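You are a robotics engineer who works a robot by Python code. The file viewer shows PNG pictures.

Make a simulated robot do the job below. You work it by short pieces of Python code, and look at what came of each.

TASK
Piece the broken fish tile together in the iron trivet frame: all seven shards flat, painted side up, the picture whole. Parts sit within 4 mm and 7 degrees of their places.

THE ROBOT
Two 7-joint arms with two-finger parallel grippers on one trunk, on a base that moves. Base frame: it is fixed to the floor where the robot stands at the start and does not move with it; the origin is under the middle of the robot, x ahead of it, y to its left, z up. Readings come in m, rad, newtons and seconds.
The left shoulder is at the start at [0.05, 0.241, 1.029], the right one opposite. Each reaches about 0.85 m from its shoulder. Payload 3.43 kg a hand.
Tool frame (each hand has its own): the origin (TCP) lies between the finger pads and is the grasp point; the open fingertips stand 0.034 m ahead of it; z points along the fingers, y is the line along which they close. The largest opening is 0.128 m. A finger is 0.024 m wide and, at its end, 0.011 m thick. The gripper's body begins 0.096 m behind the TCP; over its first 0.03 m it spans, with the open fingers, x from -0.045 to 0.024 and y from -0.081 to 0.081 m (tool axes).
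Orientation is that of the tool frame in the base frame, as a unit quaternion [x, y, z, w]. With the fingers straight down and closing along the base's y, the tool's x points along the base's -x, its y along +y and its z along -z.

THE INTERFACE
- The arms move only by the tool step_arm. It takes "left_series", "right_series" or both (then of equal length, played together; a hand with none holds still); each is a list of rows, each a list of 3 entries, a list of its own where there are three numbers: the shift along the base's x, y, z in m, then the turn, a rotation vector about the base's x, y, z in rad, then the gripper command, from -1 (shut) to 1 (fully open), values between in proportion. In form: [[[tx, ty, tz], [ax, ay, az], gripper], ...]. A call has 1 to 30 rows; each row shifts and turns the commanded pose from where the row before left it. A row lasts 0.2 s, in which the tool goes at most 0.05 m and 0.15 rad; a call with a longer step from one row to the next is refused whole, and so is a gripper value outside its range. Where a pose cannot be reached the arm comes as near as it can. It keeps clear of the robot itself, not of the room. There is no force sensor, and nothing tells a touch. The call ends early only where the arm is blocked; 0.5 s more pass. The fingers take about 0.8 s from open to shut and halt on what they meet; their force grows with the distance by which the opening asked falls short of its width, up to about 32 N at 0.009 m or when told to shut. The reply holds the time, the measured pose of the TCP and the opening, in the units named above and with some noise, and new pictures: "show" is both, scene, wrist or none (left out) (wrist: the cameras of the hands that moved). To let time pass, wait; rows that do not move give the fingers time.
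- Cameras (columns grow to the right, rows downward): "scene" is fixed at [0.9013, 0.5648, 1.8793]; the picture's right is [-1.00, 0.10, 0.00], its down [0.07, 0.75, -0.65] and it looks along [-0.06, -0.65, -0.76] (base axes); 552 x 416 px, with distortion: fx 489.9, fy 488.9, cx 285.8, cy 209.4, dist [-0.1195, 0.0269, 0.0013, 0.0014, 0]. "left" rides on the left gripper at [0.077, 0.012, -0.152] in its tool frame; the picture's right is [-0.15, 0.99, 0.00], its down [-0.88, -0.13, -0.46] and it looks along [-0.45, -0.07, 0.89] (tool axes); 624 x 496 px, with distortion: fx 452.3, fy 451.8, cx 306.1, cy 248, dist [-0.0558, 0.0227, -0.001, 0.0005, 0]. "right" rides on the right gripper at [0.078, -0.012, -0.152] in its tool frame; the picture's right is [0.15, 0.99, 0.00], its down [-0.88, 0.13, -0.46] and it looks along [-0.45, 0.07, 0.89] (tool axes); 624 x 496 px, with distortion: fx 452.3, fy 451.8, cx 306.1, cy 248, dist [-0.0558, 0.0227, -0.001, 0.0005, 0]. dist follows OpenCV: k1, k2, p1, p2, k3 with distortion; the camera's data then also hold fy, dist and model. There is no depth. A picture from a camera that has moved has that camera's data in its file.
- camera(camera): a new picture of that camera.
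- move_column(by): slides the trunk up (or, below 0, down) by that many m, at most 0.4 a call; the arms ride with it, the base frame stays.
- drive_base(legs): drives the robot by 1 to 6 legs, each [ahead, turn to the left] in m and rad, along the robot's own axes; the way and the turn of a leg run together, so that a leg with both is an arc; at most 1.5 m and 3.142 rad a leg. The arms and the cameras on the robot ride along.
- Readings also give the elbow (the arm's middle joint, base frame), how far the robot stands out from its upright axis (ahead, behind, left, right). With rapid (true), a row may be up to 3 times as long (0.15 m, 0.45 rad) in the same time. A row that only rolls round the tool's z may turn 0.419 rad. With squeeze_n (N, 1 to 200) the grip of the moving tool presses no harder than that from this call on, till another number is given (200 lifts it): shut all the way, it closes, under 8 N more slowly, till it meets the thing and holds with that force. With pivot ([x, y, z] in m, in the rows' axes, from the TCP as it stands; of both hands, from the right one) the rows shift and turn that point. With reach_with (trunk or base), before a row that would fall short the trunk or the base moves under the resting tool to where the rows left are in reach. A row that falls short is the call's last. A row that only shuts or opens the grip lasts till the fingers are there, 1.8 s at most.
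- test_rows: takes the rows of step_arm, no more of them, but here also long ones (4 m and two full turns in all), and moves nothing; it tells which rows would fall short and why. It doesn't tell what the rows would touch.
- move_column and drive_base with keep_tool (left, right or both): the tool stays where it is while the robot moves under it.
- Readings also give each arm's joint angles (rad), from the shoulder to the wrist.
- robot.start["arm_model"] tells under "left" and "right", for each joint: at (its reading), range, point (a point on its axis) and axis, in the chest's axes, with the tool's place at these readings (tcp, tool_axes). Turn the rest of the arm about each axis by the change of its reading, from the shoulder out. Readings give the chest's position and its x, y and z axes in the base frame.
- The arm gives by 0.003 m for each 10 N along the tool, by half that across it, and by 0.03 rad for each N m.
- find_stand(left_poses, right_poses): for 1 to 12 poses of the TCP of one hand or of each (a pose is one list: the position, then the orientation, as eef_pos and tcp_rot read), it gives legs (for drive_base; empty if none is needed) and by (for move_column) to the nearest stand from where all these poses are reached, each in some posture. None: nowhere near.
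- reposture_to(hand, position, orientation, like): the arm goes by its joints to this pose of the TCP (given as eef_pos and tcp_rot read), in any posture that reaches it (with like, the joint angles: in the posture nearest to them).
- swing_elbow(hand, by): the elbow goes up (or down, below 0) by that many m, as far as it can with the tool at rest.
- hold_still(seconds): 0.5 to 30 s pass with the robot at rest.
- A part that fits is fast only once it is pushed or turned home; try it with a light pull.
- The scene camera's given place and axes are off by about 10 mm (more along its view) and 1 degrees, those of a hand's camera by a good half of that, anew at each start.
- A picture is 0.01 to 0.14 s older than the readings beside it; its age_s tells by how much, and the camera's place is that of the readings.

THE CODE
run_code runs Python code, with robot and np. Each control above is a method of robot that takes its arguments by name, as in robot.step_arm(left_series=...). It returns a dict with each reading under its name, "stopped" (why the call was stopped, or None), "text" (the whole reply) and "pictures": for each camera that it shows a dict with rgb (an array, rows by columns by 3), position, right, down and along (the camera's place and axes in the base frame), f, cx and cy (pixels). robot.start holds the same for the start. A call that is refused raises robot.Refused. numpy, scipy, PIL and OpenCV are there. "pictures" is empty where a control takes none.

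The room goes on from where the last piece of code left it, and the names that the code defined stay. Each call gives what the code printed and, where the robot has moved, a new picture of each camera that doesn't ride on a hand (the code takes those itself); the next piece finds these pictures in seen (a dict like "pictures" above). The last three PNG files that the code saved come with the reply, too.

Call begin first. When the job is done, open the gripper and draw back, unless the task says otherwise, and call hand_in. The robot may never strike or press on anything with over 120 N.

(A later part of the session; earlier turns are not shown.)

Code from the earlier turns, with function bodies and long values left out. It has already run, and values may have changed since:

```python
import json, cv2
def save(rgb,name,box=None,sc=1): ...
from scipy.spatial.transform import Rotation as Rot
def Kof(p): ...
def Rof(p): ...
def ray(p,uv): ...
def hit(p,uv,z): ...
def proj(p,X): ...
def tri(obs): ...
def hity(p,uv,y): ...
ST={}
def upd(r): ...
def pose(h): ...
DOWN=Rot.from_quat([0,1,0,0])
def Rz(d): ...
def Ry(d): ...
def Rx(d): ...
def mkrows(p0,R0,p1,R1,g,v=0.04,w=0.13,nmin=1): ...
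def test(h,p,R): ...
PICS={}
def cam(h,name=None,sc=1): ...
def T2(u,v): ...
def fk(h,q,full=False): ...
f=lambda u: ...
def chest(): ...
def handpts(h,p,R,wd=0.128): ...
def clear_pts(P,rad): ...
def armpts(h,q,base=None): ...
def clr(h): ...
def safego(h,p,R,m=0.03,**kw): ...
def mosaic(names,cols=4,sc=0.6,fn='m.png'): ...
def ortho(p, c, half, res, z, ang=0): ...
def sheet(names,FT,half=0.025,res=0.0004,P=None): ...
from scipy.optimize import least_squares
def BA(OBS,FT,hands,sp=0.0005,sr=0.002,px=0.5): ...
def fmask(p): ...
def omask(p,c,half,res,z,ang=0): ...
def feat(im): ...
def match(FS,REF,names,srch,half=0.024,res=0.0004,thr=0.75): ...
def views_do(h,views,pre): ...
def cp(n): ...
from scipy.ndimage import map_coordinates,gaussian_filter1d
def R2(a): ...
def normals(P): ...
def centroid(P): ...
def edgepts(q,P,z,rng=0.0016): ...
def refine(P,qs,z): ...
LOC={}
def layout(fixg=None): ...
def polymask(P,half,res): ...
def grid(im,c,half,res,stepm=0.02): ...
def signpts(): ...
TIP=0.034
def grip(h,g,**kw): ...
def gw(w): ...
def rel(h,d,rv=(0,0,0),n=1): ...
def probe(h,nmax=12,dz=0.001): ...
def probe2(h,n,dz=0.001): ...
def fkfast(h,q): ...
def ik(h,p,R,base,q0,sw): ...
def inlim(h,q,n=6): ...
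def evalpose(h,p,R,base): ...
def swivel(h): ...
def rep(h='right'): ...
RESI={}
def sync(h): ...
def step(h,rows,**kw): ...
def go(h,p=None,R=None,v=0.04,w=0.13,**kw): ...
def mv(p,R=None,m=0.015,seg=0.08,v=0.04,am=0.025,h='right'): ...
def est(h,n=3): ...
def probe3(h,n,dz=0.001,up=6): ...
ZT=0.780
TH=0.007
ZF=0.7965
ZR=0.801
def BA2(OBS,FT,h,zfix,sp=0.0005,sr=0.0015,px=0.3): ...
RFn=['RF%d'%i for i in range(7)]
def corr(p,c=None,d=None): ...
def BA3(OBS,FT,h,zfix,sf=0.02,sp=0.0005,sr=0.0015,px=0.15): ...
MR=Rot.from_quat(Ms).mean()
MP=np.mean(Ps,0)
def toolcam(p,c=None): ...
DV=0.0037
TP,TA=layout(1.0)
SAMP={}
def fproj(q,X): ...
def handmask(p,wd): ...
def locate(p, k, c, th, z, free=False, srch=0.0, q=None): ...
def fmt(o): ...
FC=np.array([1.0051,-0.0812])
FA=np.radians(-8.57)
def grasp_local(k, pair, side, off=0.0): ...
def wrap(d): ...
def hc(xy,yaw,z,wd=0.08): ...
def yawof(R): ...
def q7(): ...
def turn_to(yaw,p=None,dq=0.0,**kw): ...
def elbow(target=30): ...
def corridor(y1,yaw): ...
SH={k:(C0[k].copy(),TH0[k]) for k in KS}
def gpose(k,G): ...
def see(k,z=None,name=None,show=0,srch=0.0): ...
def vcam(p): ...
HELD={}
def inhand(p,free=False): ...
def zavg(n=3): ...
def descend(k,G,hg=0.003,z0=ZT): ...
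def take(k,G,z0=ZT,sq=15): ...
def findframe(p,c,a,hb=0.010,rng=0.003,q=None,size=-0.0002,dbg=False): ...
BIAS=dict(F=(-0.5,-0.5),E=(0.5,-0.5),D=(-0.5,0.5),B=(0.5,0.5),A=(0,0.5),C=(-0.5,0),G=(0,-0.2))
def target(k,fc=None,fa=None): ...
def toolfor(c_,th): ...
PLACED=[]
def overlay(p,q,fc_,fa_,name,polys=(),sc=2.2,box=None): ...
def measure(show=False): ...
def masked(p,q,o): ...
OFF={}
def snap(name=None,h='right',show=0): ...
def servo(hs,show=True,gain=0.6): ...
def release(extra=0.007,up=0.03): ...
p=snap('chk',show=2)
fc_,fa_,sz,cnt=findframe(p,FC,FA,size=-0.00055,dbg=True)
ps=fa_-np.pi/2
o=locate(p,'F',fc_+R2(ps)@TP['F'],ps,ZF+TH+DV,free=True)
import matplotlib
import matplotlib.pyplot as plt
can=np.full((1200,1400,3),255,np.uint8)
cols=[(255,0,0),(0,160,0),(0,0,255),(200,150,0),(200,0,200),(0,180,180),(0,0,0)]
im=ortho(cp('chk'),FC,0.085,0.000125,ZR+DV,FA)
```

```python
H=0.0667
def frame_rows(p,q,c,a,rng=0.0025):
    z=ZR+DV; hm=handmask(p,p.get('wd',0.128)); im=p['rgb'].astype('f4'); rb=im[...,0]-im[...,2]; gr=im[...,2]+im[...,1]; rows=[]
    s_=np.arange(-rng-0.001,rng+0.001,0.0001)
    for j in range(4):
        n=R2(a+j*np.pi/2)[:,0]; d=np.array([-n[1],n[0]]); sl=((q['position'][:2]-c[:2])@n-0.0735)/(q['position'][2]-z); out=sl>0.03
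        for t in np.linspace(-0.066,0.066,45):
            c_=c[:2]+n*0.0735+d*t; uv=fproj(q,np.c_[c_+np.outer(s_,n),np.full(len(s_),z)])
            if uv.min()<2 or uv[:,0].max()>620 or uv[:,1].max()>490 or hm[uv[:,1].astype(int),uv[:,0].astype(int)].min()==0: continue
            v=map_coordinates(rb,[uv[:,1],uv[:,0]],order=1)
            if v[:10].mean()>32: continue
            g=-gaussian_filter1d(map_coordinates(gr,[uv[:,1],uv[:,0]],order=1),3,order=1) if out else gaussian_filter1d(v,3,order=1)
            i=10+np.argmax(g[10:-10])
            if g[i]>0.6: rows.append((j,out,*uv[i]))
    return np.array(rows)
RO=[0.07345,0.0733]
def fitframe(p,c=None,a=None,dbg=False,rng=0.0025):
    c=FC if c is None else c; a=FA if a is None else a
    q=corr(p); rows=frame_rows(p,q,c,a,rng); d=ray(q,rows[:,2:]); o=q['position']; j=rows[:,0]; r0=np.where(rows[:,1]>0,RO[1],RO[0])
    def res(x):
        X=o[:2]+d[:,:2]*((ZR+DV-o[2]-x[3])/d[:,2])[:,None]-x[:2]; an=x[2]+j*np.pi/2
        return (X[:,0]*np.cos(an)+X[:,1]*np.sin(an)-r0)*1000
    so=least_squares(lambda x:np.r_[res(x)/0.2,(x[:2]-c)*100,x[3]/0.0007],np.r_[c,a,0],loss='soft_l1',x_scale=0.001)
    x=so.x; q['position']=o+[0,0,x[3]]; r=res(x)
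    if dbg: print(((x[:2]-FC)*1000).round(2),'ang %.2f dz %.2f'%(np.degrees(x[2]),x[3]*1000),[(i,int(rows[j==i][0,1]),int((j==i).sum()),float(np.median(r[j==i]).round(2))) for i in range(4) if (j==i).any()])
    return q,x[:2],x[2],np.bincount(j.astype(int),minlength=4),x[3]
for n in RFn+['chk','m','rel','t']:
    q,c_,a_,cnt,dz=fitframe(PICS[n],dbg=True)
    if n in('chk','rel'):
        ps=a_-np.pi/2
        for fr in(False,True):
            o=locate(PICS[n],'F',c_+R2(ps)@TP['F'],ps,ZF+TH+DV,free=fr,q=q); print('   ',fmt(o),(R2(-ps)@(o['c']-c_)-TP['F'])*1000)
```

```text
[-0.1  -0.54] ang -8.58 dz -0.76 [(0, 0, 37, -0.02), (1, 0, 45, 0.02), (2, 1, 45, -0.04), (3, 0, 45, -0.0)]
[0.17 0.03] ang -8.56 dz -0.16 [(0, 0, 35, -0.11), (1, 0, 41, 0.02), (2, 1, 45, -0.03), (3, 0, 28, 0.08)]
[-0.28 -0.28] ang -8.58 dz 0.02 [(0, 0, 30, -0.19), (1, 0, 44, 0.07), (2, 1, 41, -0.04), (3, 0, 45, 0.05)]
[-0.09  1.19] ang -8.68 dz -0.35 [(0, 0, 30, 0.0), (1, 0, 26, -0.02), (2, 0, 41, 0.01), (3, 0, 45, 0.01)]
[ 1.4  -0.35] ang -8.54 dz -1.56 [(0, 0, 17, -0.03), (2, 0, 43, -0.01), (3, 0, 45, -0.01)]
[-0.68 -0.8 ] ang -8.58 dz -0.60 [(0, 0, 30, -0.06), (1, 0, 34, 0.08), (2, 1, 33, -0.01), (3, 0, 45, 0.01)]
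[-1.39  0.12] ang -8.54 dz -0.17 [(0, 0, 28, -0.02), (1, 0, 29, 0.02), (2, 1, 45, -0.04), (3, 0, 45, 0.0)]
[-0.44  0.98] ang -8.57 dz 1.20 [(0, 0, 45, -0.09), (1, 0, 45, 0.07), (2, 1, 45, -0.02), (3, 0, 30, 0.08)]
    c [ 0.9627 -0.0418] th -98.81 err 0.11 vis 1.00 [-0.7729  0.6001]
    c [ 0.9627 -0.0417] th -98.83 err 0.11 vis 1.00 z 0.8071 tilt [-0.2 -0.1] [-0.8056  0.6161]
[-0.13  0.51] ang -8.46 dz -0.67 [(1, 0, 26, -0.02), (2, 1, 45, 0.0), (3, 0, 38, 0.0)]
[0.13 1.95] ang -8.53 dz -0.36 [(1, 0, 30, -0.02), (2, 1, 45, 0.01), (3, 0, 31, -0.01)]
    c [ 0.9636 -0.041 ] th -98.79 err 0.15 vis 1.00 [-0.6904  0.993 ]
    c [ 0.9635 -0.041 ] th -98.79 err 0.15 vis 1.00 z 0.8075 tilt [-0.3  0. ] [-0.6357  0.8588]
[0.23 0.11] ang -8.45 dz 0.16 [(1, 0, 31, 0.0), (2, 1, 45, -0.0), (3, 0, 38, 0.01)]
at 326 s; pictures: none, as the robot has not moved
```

```python
OFF['F']=np.array([-0.00075,0.0007,-0.004])
ZC=0.92
def to_far(yaw=-90):
    p0,_=est('right'); mv([min(p0[0],0.97),p0[1],ZC]); turn_to(-80,[0.96,-0.2,ZC])
    for y in np.arange(-0.25,-0.66,-0.05): mv([0.96,y,ZC],-80,am=0.045)
    rep()
def to_near():
    p0,_=est('right'); mv([0.96,-0.65,ZC],-80)
    for y in np.arange(-0.61,-0.19,0.04):
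        mv([0.96,y,ZC],-80,am=0.045)
        if y>-0.42 and swivel('right')<8: elbow(22)
    elbow(33); rep()
grip('right',gw(0.07))
to_far()
k='E';G=(1,-1,0.0); xy,yw,w=gpose(k,G); print(xy,wrap(yw),w,q7())
```

```text
[ 0.9606 -0.6499  0.9202] sw 3.5 arm [0.148, 0.096, 0.069] hand [0.115, 0.058, 0.13] [1.843, 1.754, -1.976, 1.616, -1.628, 1.44, -1.515] cz 1.2143
[ 0.9158 -0.6931] -6.2438435361590905 0.033761690091533736 -1.515
at 340 s; pictures: scene
```

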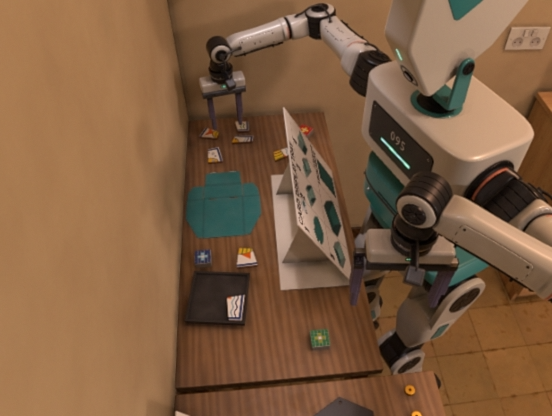

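```python
k='E';G=(1,1,0.0); xy,yw,w=gpose(k,G); grip('right',gw(w+0.014))
turn_to(yw,[0.93,-0.67,0.90]); rep(); mv([*xy,0.86],yw); rep(); see(k,name='t',show=1.3);
```

```text
[ 0.9291 -0.67    0.8987] sw 1.4 arm [0.144, 0.128, 0.065] hand [0.111, 0.066, 0.085] [1.948, 1.876, -2.086, 1.663, -1.696, 1.429, 0.284] cz 1.2179
[ 0.9138 -0.6933  0.8601] sw 7.4 arm [0.144, 0.142, 0.064] hand [0.122, 0.082, 0.062] [1.901, 1.894, -2.168, 1.599, -1.684, 1.295, 0.209] cz 1.2179
E c [ 0.9162 -0.6933] th -101.12 err 0.26 vis 1.00 moved [ 0.3618 -0.6707]
at 347 s; pictures: scene, v_t.png
```

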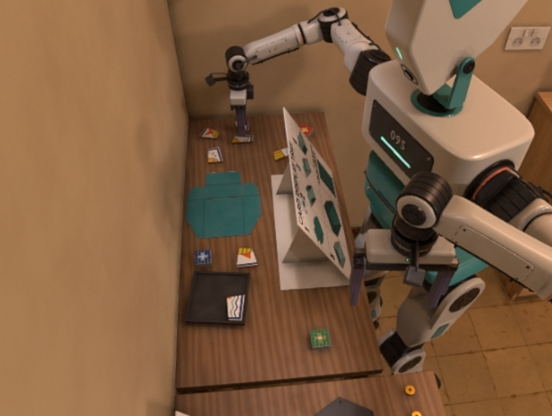

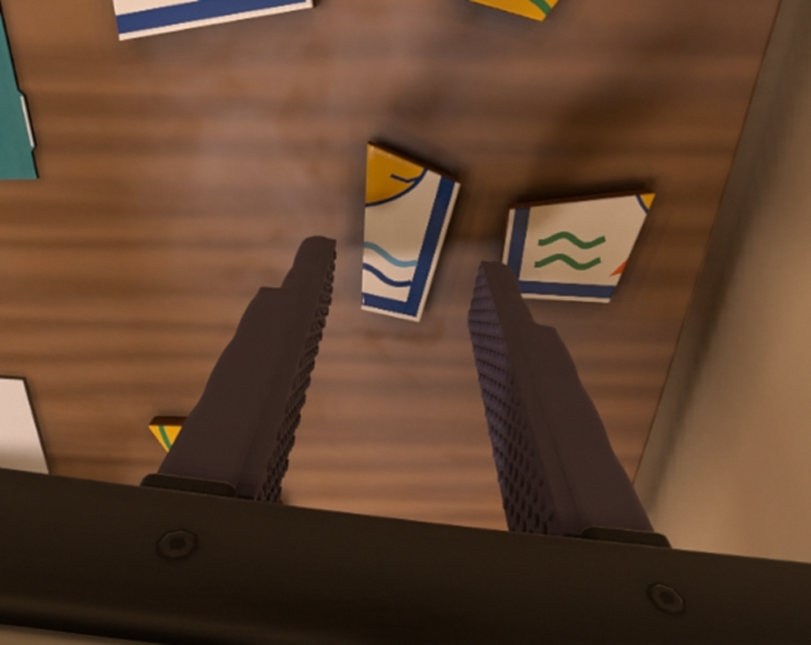

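```python
G=(1,1,-0.008); descend(k,G,hg=0.0032); take(k,G)
mv([0.93,-0.67,0.90]); turn_to(-80,[0.96,-0.65,ZC]); to_near(); print(fmt(inhand(snap(),True)))
```

```text
E c [ 0.9156 -0.6931] th -101.30 err 0.37 vis 1.00 moved [-0.6158  0.1124]
tip height 3.0999999999999917 2.962738640900908 tilt [ 0. -0.]
width 0.0307 [np.float64(0.03232194458612529), np.float64(0.028002708069899983)] want [-0.008  -0.0005] 84.93685041377918
shut  c [-0.0085 -0.0005] th 84.63 err 0.47 vis 0.98
       c [-0.008  -0.0003] th 84.45 err 0.47 vis 0.98 z -0.0274 tilt [ 1.3 -0.6]
lifted c [-0.0084 -0.0005] th 84.63 err 0.48 vis 0.98 0.0307
       c [-0.0076 -0.0002] th 84.32 err 0.47 vis 0.98 z -0.0286 tilt [ 2.3 -1. ] z expected -0.02596273864090093
[ 0.961  -0.2102  0.9206] sw 33.2 arm [0.138, 0.097, 0.309] hand [0.073, 0.058, 0.57] [1.957, 0.585, -2.306, 1.77, -1.312, 1.025, -0.396] cz 1.2199
c [-0.0084 -0.0004] th 84.58 err 0.36 vis 0.98 z -0.0265 tilt [1.  0.6]
at 370 s; pictures: scene, v_g1.png
```

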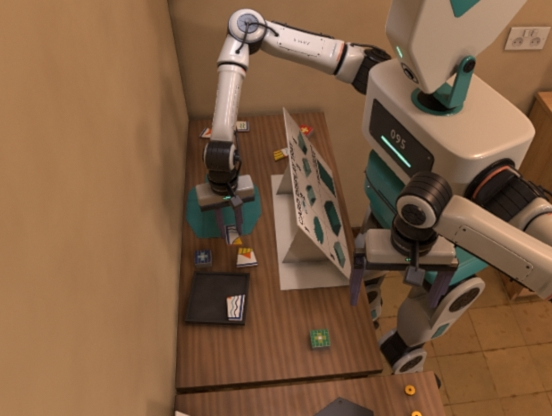

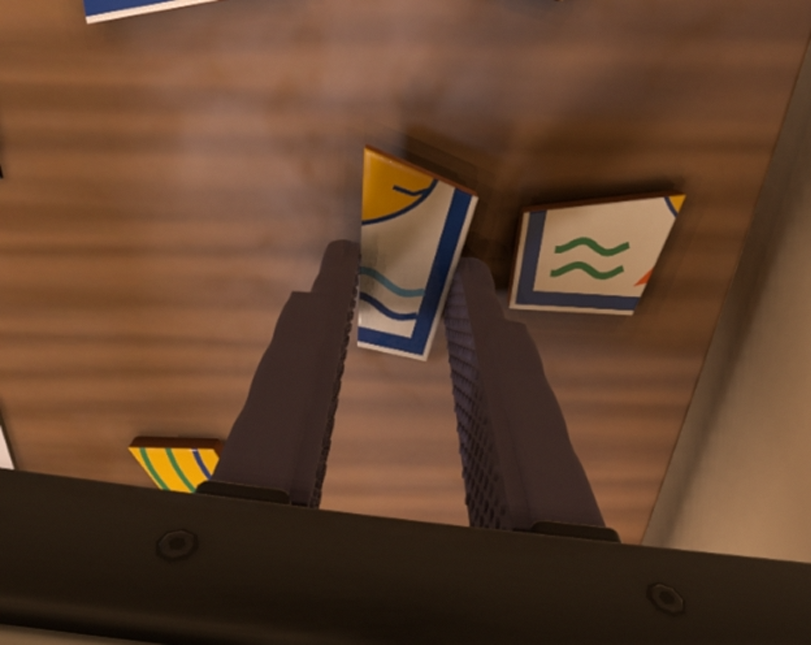

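```python
def locate(p,k,c,th,z,free=False,srch=0.0,q=None,hm=None,minvis=0.3):
    q=q or corr(p); L,T=SAMP[k]
    if hm is None: hm=handmask(p,p.get('wd',0.128)) if p['hand']=='right' else fmask(p)
    def pts(x):
        xy=L@R2(x[2]).T; zz=np.full(len(L),z) if len(x)==3 else x[3]+xy@x[4:6]
        return fproj(q,np.c_[xy+x[:2],zz])
    def vis(x):
        uv=pts(x); ok=(uv[:,0]>2)&(uv[:,0]<621)&(uv[:,1]>2)&(uv[:,1]<493); i=np.clip(uv.round().astype(int),0,[623,495]); return ok&(hm[i[:,1],i[:,0]]>0)
    def basis(ok,s):
        l=L[ok]; cs=np.array([(a_,b_) for a_ in np.arange(-0.048,0.05,s) for b_ in np.arange(-0.048,0.05,s)])
        Ph=np.exp(-((l[:,None]-cs)**2).sum(2)/(2*(0.8*s)**2)); Ph=Ph[:,Ph.max(0)>0.6]; Ph/=Ph.sum(1)[:,None]
        return [np.linalg.qr(np.c_[Ph*T[ok][:,j:j+1]/200,T[ok][:,[(j+1)%3,(j+2)%3]]/200,np.ones(len(l)),l*30])[0] for j in range(3)]
    def resid(x,im,ok,Q):
        uv=pts(x)[ok]; V=[map_coordinates(im[...,j],[uv[:,1],uv[:,0]],order=1,mode='nearest').astype(float) for j in range(3)]
        return np.concatenate([V[j]-Q[j]@(Q[j].T@V[j]) for j in range(3)])/np.sqrt(np.mean([v.var() for v in V]))
    x=np.r_[c[:2],th]; im0=p['rgb'].astype('f4')
    if vis(x).mean()<minvis: return None
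    if srch:
        im=cv2.GaussianBlur(im0,(0,0),1.5); ok=vis(x)&(np.arange(len(L))%7==0); Q=basis(ok,0.048)
        x=min((x+[dx,dy,dt] for dx in np.arange(-srch,srch+1e-6,0.002) for dy in np.arange(-srch,srch+1e-6,0.002) for dt in(-0.2,-0.1,0,0.1,0.2)),key=lambda x1:np.mean(resid(x1,im,ok,Q)**2))
    for sg in(2,0):
        im=cv2.GaussianBlur(im0,(0,0),sg) if sg else im0; ok=vis(x)
        if ok.mean()<minvis*0.8: return None
        if sg: ok=ok&(np.arange(len(L))%3==0)
        Q=basis(ok,0.024 if sg else 0.012)
        if free and not sg: x=np.r_[x,z,0,0]
        xs=np.array([1e-3,1e-3,0.03,3e-3,0.05,0.05])[:len(x)]; x00=x.copy(); F_=lambda d:resid(x00+d*xs,im,ok,Q)
        so=least_squares(F_,np.zeros(len(x)),jac=lambda d:np.stack([(F_(d+e*0.05)-F_(d-e*0.05))/0.1 for e in np.eye(len(d))],1),max_nfev=25,xtol=1e-4,ftol=1e-5); x=x00+so.x*xs
    return dict(c=x[:2],th=x[2],x=x,err=np.sqrt(np.mean(so.fun**2)),vis=ok.mean())
for n in('g0','g1'): print(fmt(inhand(PICS[n])),'|',fmt(inhand(PICS[n],True)))
p=snap(); o=inhand(p); print(fmt(o),fmt(inhand(p,True)),HELD['z']); HELD.update(c=o['c'],th=o['th'])
def measure(show=False):
    k=HELD['k']; p=snap('m'); q,fc_,fa_,cnt,dz=fitframe(p)
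    if np.linalg.norm(fc_-FC)>0.003 or cnt.sum()<40: save(p['rgb'],'t.png',sc=2); raise Exception('frame? %s %s'%(fc_,cnt))
    o=inhand(p); of=inhand(p,True); assert o['err']<0.4 and np.linalg.norm(o['c']-HELD['c'])<0.002,o
    Rt=Rot.from_matrix(Rof(p))*MR.inv(); pt=p['position']-Rt.apply(MP)+[0,0,dz]; Rv=Rt*DOWN.inv()
    cw=pt+Rv.apply(np.r_[o['c'],HELD['z']]); thw=np.radians(yawof(Rt))+o['th']
    ct,tt=target(k,fc_,fa_); e=ct-cw[:2]; et=np.radians(wrap(np.degrees(tt-thw))); hb=cw[2]-DV-0.0003-TH-ZF
    s_='bottom %.1f at(tile) %s eth %.2f | in hand dz %.1f tilt %s | frame %s %s'%(hb*1000,((R2(-tt)@(cw[:2]-fc_)-TP[k])*1000).round(2),np.degrees(et),(of['x'][3]-HELD['z'])*1000,np.degrees(of['x'][4:]).round(1),((fc_-FC)*1000).round(1),cnt)
    hm=handmask(p,p['wd']); Pw=cw[:2]+LOC[k]@R2(thw).T
    cv2.fillConvexPoly(hm,cv2.convexHull(np.vstack([fproj(q,np.c_[Pw,np.full(4,cw[2]-d_)]) for d_ in(0,TH)]).round().astype(np.int32)),0); hm=cv2.erode(hm,np.ones((3,3),np.uint8))
    for j in PLACED:
        oj=locate(p,j,fc_+R2(tt)@(TP[j]+OFF[j][:2]),tt+OFF[j][2],ZF+TH+DV,q=q,hm=hm,minvis=0.45)
        if oj is not None: s_+='\n       %s at %s %.2f err %.2f'%(j,((R2(-tt)@(oj['c']-fc_)-TP[j])*1000).round(2),wrap(np.degrees(oj['th']-tt)),oj['err'])
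    print(s_)
    if show: overlay(p,q,fc_,fa_,'m.png',[(ct+LOC[k]@R2(tt).T,cw[2],(255,0,255))])
    return e,et,hb
BIAS['E']=(-1.2,1.2)
xy,yw=toolfor(*target('E')); print(xy,wrap(yw))
mv([0.95,-0.15,0.90]); turn_to(yw); mv([*xy,0.87],yw); rep()
mv([*xy,ZF+HELD['hg']+0.014+TIP],yw,v=0.02); rep()
servo([0.008,0.0065])
```

```text
c [-0.0084 -0.0006] th 84.51 err 0.13 vis 0.98 | c [-0.0086 -0.0006] th 84.47 err 0.13 vis 0.98 z -0.0255 tilt [ 0.1 -0.1]
c [-0.0084 -0.0006] th 84.50 err 0.13 vis 0.98 | c [-0.0086 -0.0006] th 84.45 err 0.13 vis 0.98 z -0.0256 tilt [ 0.2 -0.2]
c [-0.0085 -0.0006] th 84.50 err 0.10 vis 0.98 c [-0.0086 -0.0006] th 84.52 err 0.10 vis 0.98 z -0.0256 tilt [0.1 0.3] -0.02596273864090093
[ 0.9591 -0.1249] 176.92830830794367
[ 0.9586 -0.1248  0.8705] sw 31.3 arm [0.114, 0.098, 0.38] hand [0.103, 0.037, 0.631] [1.74, 0.333, -2.203, 1.511, -1.34, 1.019, 1.463] cz 1.2214
[ 0.9563 -0.125   0.8466] sw 31.9 arm [0.104, 0.101, 0.38] hand [0.099, 0.041, 0.631] [1.696, 0.312, -2.222, 1.485, -1.375, 0.981, 1.487] cz 1.2214
bottom 13.1 at(tile) [-1.62 -0.64] eth 0.09 | in hand dz -0.2 tilt [0.3 0.4] | frame [ 1.8 -1.2] [ 0 29 31 12]
       F at [-0.92 -0.34] -0.13 err 0.08
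bottom 8.8 at(tile) [-1.27  1.6 ] eth 0.21 | in hand dz -0.2 tilt [0.4 0.3] | frame [ 0.7 -2.3] [ 0 29 24 21]
       F at [-1.01 -0.4 ] -0.26 err 0.09
bottom 6.4 at(tile) [-1.35  1.51] eth -0.27 | in hand dz -0.0 tilt [0.2 0.3] | frame [ 1.6 -0.3] [ 0 29 32 19]
       F at [-1.01 -0.4 ] -0.24 err 0.09
at 380 s; pictures: scene, m.png
```

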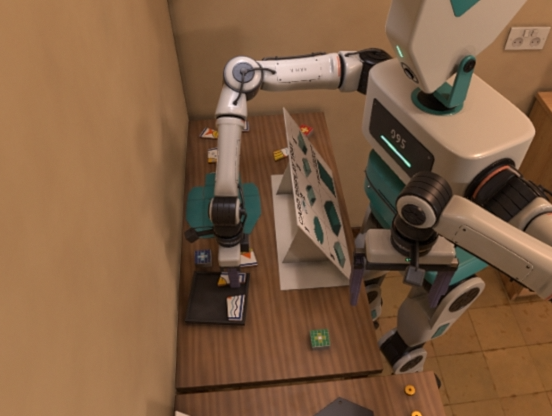

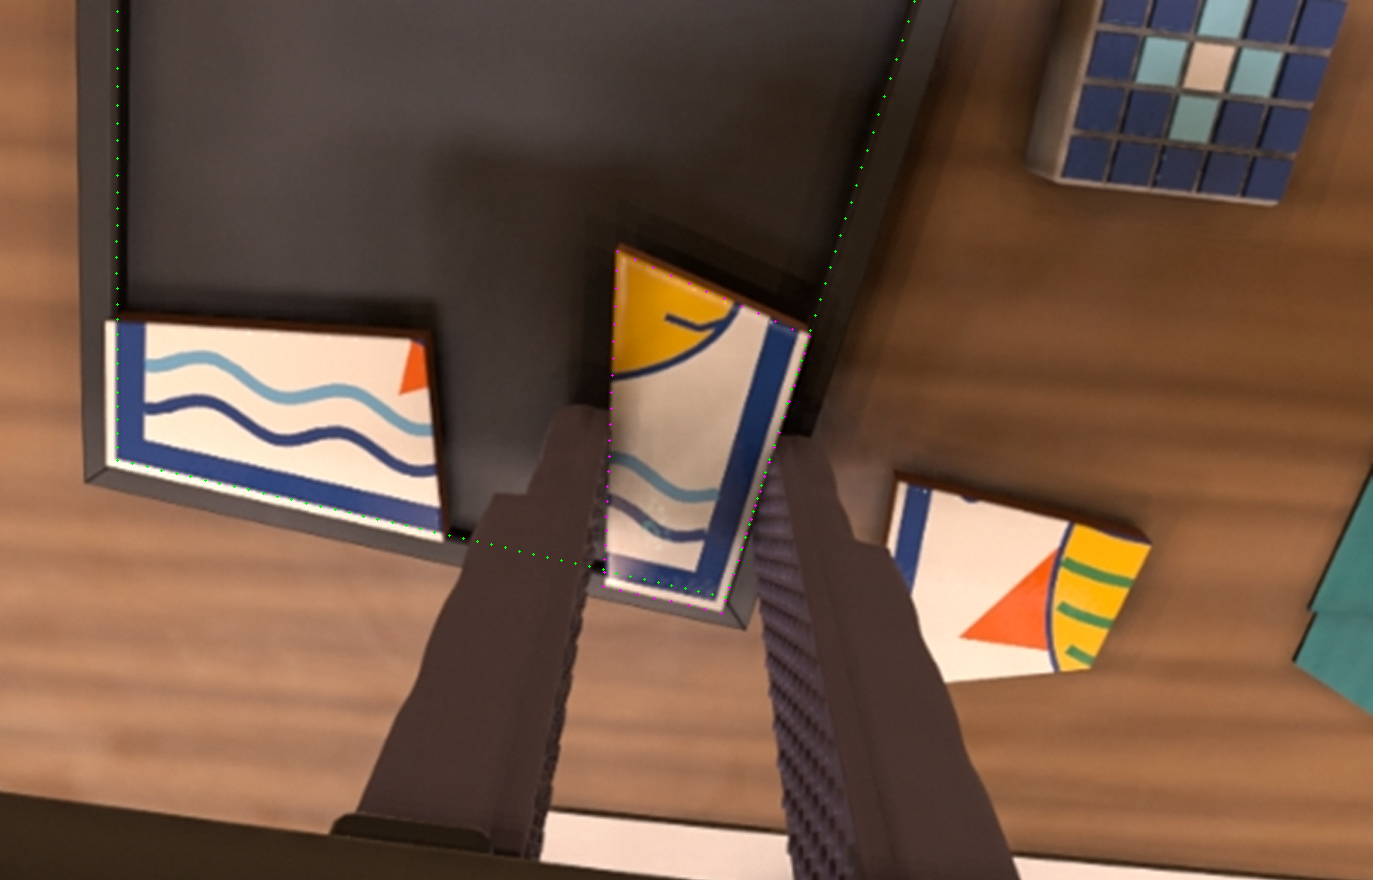

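```python
PICS['mE']=PICS['m']
for zr,r0 in((0.801,0.07345),(0.8002,0.0737),(0.7993,0.0739),(0.7985,0.0741)):
    ZR=zr; RO=[r0,r0-0.00015]; out=[];Fs=[]
    for n in RFn+['chk','rel','t','mE']:
        q,c_,a_,cnt,dz=fitframe(PICS[n]); out.append(np.r_[c_*1000,dz*1000])
        if n in('chk','rel','mE'):
            ps=a_-np.pi/2; o=locate(PICS[n],'F',c_+R2(ps)@TP['F'],ps,ZF+TH+DV,q=q); Fs.append(((R2(-ps)@(o['c']-c_)-TP['F'])*1000).round(2))
    print(zr,np.mean(out,0).round(2),np.std(out,0).round(2),Fs)
```

```text
Traceback (most recent call last):
  File "code58", line 6, in <module>
    q,c_,a_,cnt,dz=fitframe(PICS[n]); out.append(np.r_[c_*1000,dz*1000])
                   ~~~~~~~~^^^^^^^^^
  File "code53", line 20, in fitframe
    q=corr(p); rows=frame_rows(p,q,c,a,rng); d=ray(q,rows[:,2:]); o=q['position']; j=rows[:,0]; r0=np.where(rows[:,1]>0,RO[1],RO[0])
                                                     ~~~~^^^^^^
IndexError: too many indices for array: array is 1-dimensional, but 2 were indexed
at 380 s; pictures: none, as the robot has not moved
```

```python
for zr,r0 in((0.801,0.07345),(0.8002,0.0737),(0.7993,0.0739),(0.7985,0.0741)):
    ZR=zr; RO=[r0,r0-0.00015]; out=[];Fs=[]
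    for n in RFn+['chk','rel','mE']:
        q,c_,a_,cnt,dz=fitframe(PICS[n]); out.append(np.r_[c_*1000,dz*1000])
        if n in('chk','rel','mE'):
            ps=a_-np.pi/2; o=locate(PICS[n],'F',c_+R2(ps)@TP['F'],ps,ZF+TH+DV,q=q); Fs.append(((R2(-ps)@(o['c']-c_)-TP['F'])*1000).round(2))
    print(zr,np.mean(out,0).round(2),np.std(out,0).round(2),Fs)
```

```text
0.801 [1005.13  -81.     -0.3 ] [0.85 0.84 0.66] [array([-0.78,  0.6 ]), array([-0.67,  0.98]), array([-1.01, -0.4 ])]
0.8002 [1005.39  -81.     -0.25] [0.7  0.79 0.61] [array([-0.75,  0.26]), array([-0.67,  0.47]), array([-0.84, -0.2 ])]
0.7993 [1005.6   -81.01   -0.45] [0.6  0.75 0.59] [array([-0.65, -0.07]), array([-0.79, -0.  ]), array([-0.6,  0.1])]
0.7985 [1005.81  -81.03   -0.54] [0.52 0.72 0.55] [array([-0.6 , -0.38]), array([-0.99, -0.42]), array([-0.4 ,  0.34])]
at 380 s; pictures: none, as the robot has not moved
```

```python
ZR=0.7993; RO=[0.0739,0.07375]; H=0.0671; FC=np.array([1.0056,-0.0810]); OFF['F']=np.array([-0.00068,0,-0.004])
BIAS['E']=(-0.9,0.9)
servo([0.0055,0.0035,0.002],show=False)
BIAS['E']=(0.7,-0.7)
servo([0.0017,0.0015],gain=0.8)
```

```text
bottom 6.0 at(tile) [-1.12  1.78] eth -0.26 | in hand dz 0.0 tilt [0.2 0.4] | frame [ 0.9 -0.2] [ 0 29 32 13]
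       F at [-0.6   0.09] -0.24 err 0.08
bottom 4.9 at(tile) [-1.09  0.8 ] eth -0.26 | in hand dz -0.2 tilt [0.3 0.2] | frame [-0.2 -0.9] [ 0 28 24 19]
       F at [-0.57  0.07] -0.22 err 0.09
bottom 3.9 at(tile) [-1.05  0.85] eth 0.23 | in hand dz -0.2 tilt [0.3 0.3] | frame [ 0.1 -1.4] [ 0 29 24 18]
       F at [-0.62  0.1 ] -0.27 err 0.09
bottom 2.4 at(tile) [-0.99  0.72] eth 0.30 | in hand dz -0.2 tilt [0.3 0.3] | frame [0.4 0.1] [ 0 29 33 18]
       F at [-0.59  0.1 ] -0.26 err 0.08
bottom 2.5 at(tile) [-0.99  0.72] eth 0.28 | in hand dz -0.2 tilt [0.3 0.3] | frame [0.4 0.1] [ 0 29 33 19]
       F at [-0.59  0.08] -0.26 err 0.09
bottom 1.2 at(tile) [0.21 0.36] eth -0.24 | in hand dz -0.3 tilt [0.4 0.1] | frame [ 0.7 -0.1] [ 0 28 33 19]
       F at [-0.59  0.07] -0.27 err 0.09
bottom 2.3 at(tile) [ 0.34 -0.4 ] eth -0.21 | in hand dz -0.3 tilt [0.5 0.1] | frame [ 1.4 -2. ] [ 0 28 33 15]
       F at [-0.61  0.1 ] -0.27 err 0.09
at 386 s; pictures: scene, m.png
```

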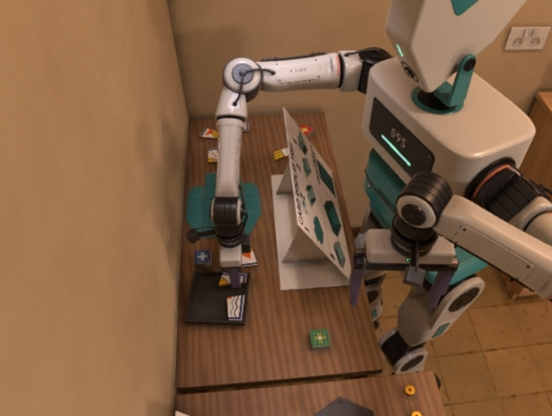

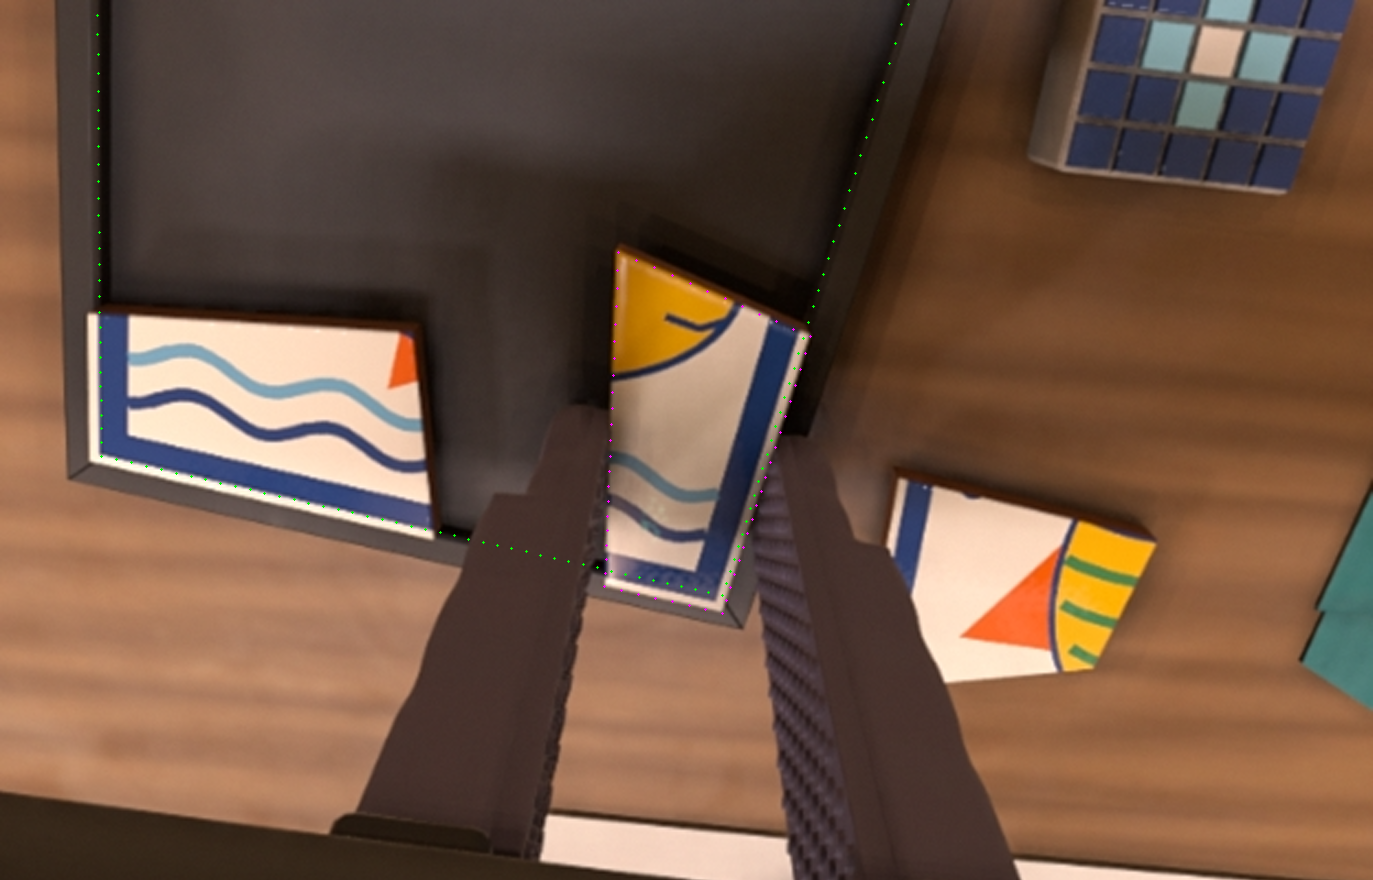

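```python
rel('right',[-0.0002,-0.0002,-0.001]); measure()
def check(p=None,free=True):
    p=p or snap('chk'); q,fc_,fa_,cnt,dz=fitframe(p); ps=fa_-np.pi/2; print('frame',((fc_-FC)*1000).round(1),round(np.degrees(fa_-FA),2),cnt)
    for j in PLACED:
        o=locate(p,j,fc_+R2(ps)@(TP[j]+OFF[j][:2]),ps+OFF[j][2],ZF+TH+DV,q=q,minvis=0.45)
        if o is None: print(j,'hidden'); continue
        of=locate(p,j,o['c'],o['th'],ZF+TH+DV,q=q,free=True); d=R2(-ps)@(o['c']-fc_)-TP[j]; da=np.radians(wrap(np.degrees(o['th']-ps)))
        print(j,(d*1000).round(2),'%.2f deg err %.2f vis %.2f dz %.1f tilt'%(np.degrees(da),o['err'],o['vis'],(of['x'][3]-ZF-TH-DV)*1000),np.degrees(of['x'][4:]).round(1))
        if o['err']<0.3: OFF[j]=np.r_[d,da]
    return p
def finish():
    k=HELD['k']; release(); PLACED.append(k); OFF[k]=np.r_[np.array(BIAS[k])/1000,0]; HELD.clear(); check(PICS['rel'])
finish(); grip('right',gw(0.10)); p=check(); save(p['rgb'],'t.png',sc=1.5)
```

```text
bottom 1.4 at(tile) [ 0.85 -0.34] eth -0.21 | in hand dz -0.3 tilt [ 0.5 -0.1] | frame [ 0.2 -1.1] [ 0 28 33 14]
       F at [-0.6   0.09] -0.25 err 0.09
frame [ 0.2 -1. ] -0.01 [ 0 28 33 18]
F [-0.6   0.09] -0.21 deg err 0.08 vis 1.00 dz -0.5 tilt [-0.1  0. ]
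E [0.24 0.28] -0.02 deg err 0.17 vis 1.00 dz -1.5 tilt [-0.6  0. ]
frame [-0.2  0.1] 0.04 [ 0 28 29 39]
F [-0.59  0.13] -0.25 deg err 0.08 vis 0.78 dz -0.3 tilt [-0.2 -0.2]
E [0.28 0.3 ] -0.01 deg err 0.15 vis 1.00 dz -1.4 tilt [-0.7 -0. ]
at 392 s; pictures: scene, t.png
```

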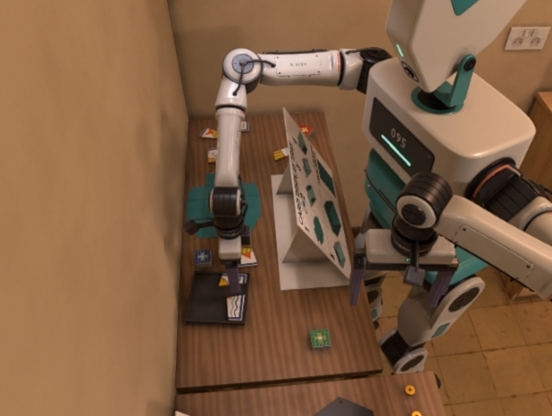

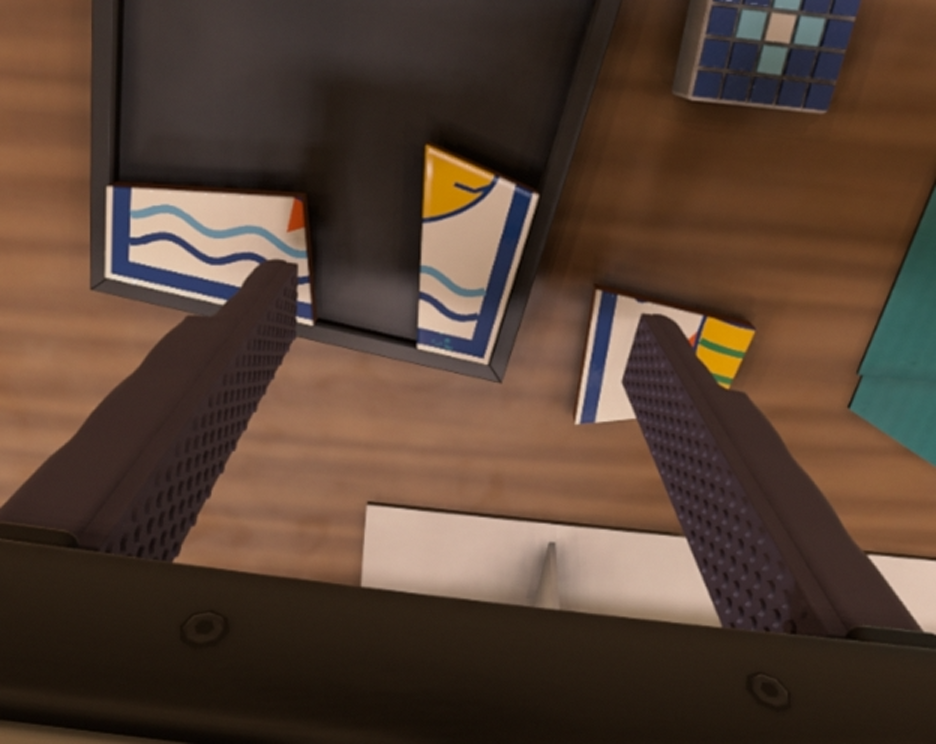

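```python
k='C';G=(1,-1,0.012); xy,yw,w=gpose(k,G); print(xy,wrap(yw),w,clear_pts(*handpts('right',np.r_[xy,ZT+TIP],Rz(yw)*DOWN,0.06)))
grip('right',gw(w+0.018)); to_far()
turn_to(yw,[0.98,-0.69,0.89]); rep(); mv([*(xy+[-0.015,0.008]),0.86],yw); rep(); see(k,name='t',show=1.3);
```

```text
[ 1.017  -0.7285] -24.356004553143833 0.04157882253295174 {'sign': 0.213, 'wx': 0.016, 'wy': 0.017}
[ 0.9578 -0.649   0.9193] sw 3.6 arm [0.148, 0.097, 0.069] hand [0.111, 0.062, 0.131] [1.82, 1.754, -1.953, 1.625, -1.625, 1.436, -1.51] cz 1.214
[ 0.9792 -0.69    0.8882] sw 11.7 arm [0.16, 0.078, 0.075] hand [0.148, 0.054, 0.056] [1.702, 1.67, -1.974, 1.401, -1.541, 1.299, -2.637] cz 1.214
[ 1.0005 -0.7201  0.8589] sw 21.2 arm [0.152, 0.055, 0.067] hand [0.187, 0.032, 0.026] [1.618, 1.541, -2.047, 1.145, -1.384, 1.183, -2.798] cz 1.214
C c [ 1.0283 -0.7336] th 155.21 err 0.10 vis 1.00 moved [ 0.2382 -0.3717]
at 410 s; pictures: scene, v_t.png
```

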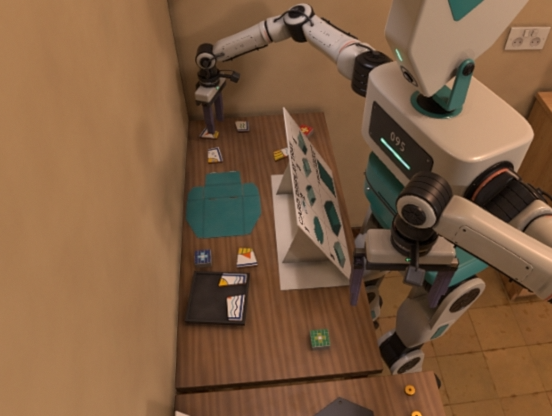

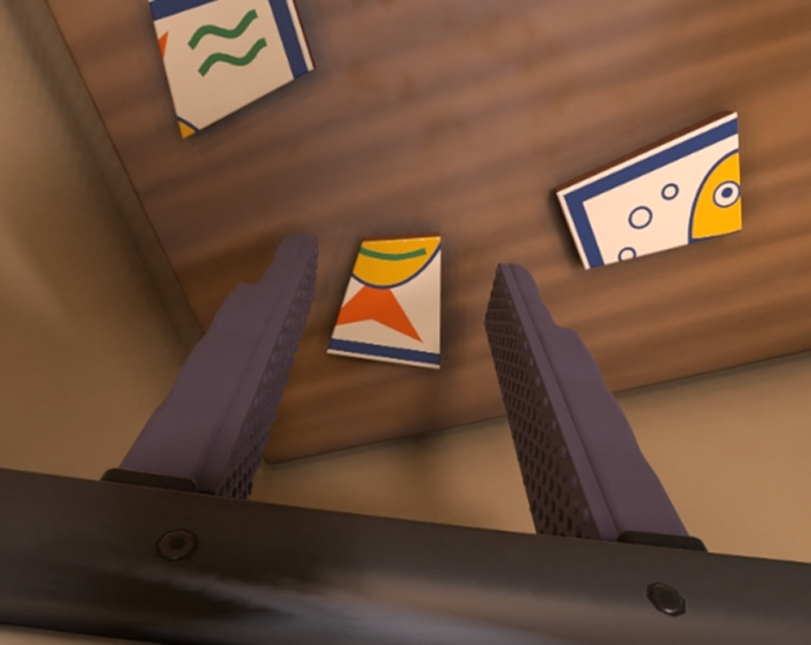

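```python
descend(k,G,hg=0.0022); rep(); take(k,G)
def putdown(xy,yaw):
    k=HELD['k']; mv([*xy,ZT+HELD['hg']+0.02+TIP]); turn_to(yaw); print(fmt(inhand(snap(),True)))
    mv([*xy,ZT+HELD['hg']+0.004+TIP],yaw,v=0.01); mv([*xy,ZT+HELD['hg']+0.0003+TIP],yaw,v=0.01)
    p,R=est('right'); ya=np.radians(yawof(R)); SH[k]=(p[:2]+R2(ya)@HELD['c'],ya+HELD['th']); release(0.012); HELD.clear(); see(k)
putdown([0.925,-0.665],-24)
G=(0,1,0.0); xy,yw,w=gpose(k,G); print(xy,wrap(yw),w); grip('right',gw(w+0.014)); turn_to(yw,[*xy,0.85]); rep(); see(k,name='t',show=1.3);
```

```text
C c [ 1.0277 -0.7341] th 155.20 err 0.12 vis 1.00 moved [-0.5766 -0.5283]
tip height 2.8999999999999027 2.3623420884690827 tilt [ 0.0879 -0.1363]
[ 1.016  -0.7288  0.8169] sw 33.2 arm [0.129, 0.041, 0.059] hand [0.212, 0.017, 0.017] [1.454, 1.4, -2.096, 0.946, -1.18, 1.049, -2.918] cz 1.214
width 0.0401 [np.float64(0.033139973141475154), np.float64(0.04157882253295174)] want [0.012  0.0003] 179.56826470147263
shut  c [0.0117 0.0004] th 179.51 err 0.15 vis 0.96
       c [0.0119 0.0003] th 179.27 err 0.15 vis 0.96 z -0.0258 tilt [ 0.  -0.6]
lifted c [0.0117 0.0004] th 179.50 err 0.14 vis 0.96 0.0401
       c [0.012  0.0003] th 179.26 err 0.14 vis 0.96 z -0.0259 tilt [ 0.1 -0.6] z expected -0.025362342088469103
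c [0.0121 0.0003] th 179.25 err 0.16 vis 0.96 z -0.0262 tilt [ 0.1 -0.5]
C c [ 0.9366 -0.6698] th 155.42 err 0.13 vis 1.00 moved [ 0.1966 -0.4575]
[ 0.9347 -0.6691] -107.96767532898593 0.06018271084798417
[ 0.9342 -0.6687  0.8508] sw 18.9 arm [0.133, 0.122, 0.067] hand [0.127, 0.089, 0.102] [1.449, 1.756, -1.881, 1.599, -1.562, 1.138, -1.065] cz 1.2123
C c [ 0.9373 -0.6681] th 155.46 err 0.11 vis 1.00 moved [0.6644 1.6305]
at 430 s; pictures: scene, v_g1.png, v_t.png
```

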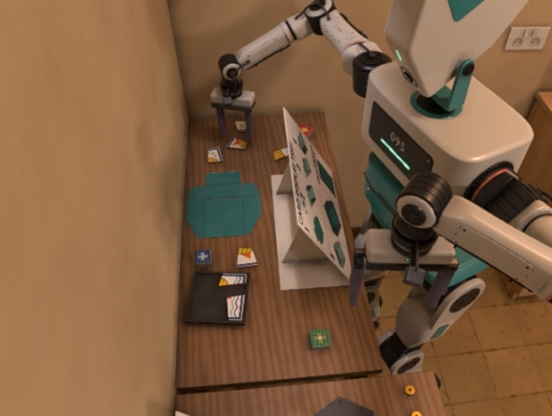

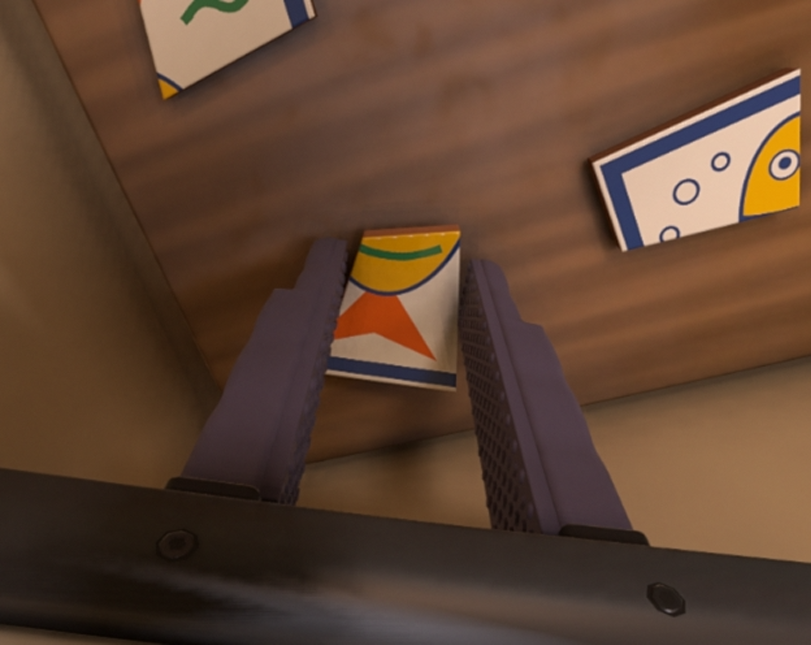

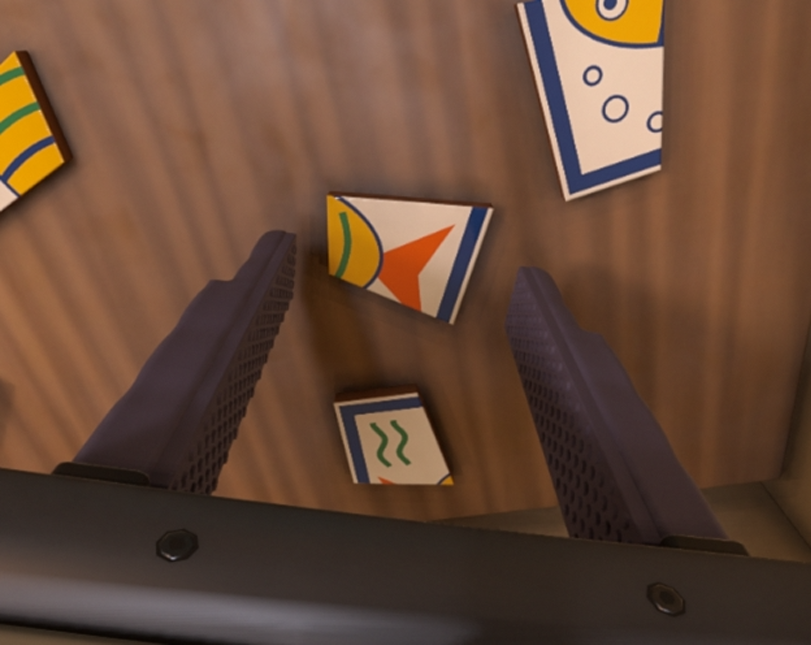

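```python
descend(k,G,hg=0.0032); take(k,G)
turn_to(-80,[0.96,-0.65,ZC]); to_near()
def approach(k,m=0.015):
    p=snap(); o=inhand(p); print(fmt(inhand(p,True)),HELD['z']); HELD.update(c=o['c'],th=o['th'])
    xy,yw=toolfor(*target(k)); print(xy,wrap(yw))
    mv([0.96,-0.15,0.90]); turn_to(yw); mv([min(xy[0],1.01),xy[1],0.875],yw); elbow(33)
    mv([*xy,ZF+HELD['hg']+0.018+TIP],yw,v=0.02,m=m,am=0.01); rep()
BIAS['C']=(0.8,1.3); approach('C'); servo([0.012,0.009,0.009])
```

```text
C c [ 0.9362 -0.6691] th 155.50 err 0.12 vis 1.00 moved [-1.0771 -0.9172]
tip height 2.5999999999999357 3.127160493827108 tilt [-0.203   0.2776]
width 0.0589 [np.float64(0.06018271084798417), np.float64(0.05458246477650776)] want [0.     0.0021] -96.6149104224095
shut  c [0.0012 0.0019] th -97.03 err 0.13 vis 0.98
       c [0.0004 0.0017] th -96.99 err 0.12 vis 0.98 z -0.0245 tilt [ 0.2 -0. ]
lifted c [0.0012 0.0019] th -97.03 err 0.13 vis 0.98 0.0589
       c [0.0005 0.0017] th -96.97 err 0.12 vis 0.98 z -0.0246 tilt [0.2 0.2] z expected -0.02612716049382713
[ 0.9597 -0.2092  0.9207] sw 32.9 arm [0.138, 0.097, 0.308] hand [0.071, 0.06, 0.57] [1.958, 0.586, -2.299, 1.773, -1.316, 1.03, -0.391] cz 1.2184
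c [0.0007 0.0017] th -96.86 err 0.13 vis 0.98 z -0.0250 tilt [-0.1  1. ] -0.02612716049382713
[ 1.0034 -0.0434] -1.512234894620235
[ 1.0032 -0.0424  0.8505] sw 34.5 arm [0.11, 0.055, 0.381] hand [0.099, 0.052, 0.713] [1.616, 0.031, -2.213, 0.976, -1.138, 1.08, -1.939] cz 1.2182
bottom 16.7 at(tile) [-0.05  1.11] eth 0.09 | in hand dz 1.1 tilt [-0.1  0.9] | frame [-0.3 -0.2] [26 25 35 45]
       F at [-0.65 -0.13] -0.25 err 0.10
       E at [0.27 0.01] -0.02 err 0.08
bottom 12.5 at(tile) [-0.18  1.34] eth 0.12 | in hand dz 1.1 tilt [-0.2  0.8] | frame [-0.1 -0.6] [26 26 34 44]
       F at [-0.72 -0.09] -0.26 err 0.11
       E at [0.25 0.05] -0.04 err 0.09
bottom 9.1 at(tile) [0.81 1.37] eth 0.13 | in hand dz 1.1 tilt [-0.1  0.8] | frame [ 0.4 -0.7] [25 31 34 44]
       F at [-0.74 -0.05] -0.27 err 0.11
       E at [0.27 0.07] -0.01 err 0.09
bottom 9.1 at(tile) [0.73 1.32] eth 0.14 | in hand dz 1.1 tilt [-0.1  0.8] | frame [ 0.5 -0.7] [25 31 34 44]
       F at [-0.75 -0.05] -0.30 err 0.11
       E at [0.25 0.04] -0.04 err 0.09
at 461 s; pictures: scene, v_g1.png, m.png
```

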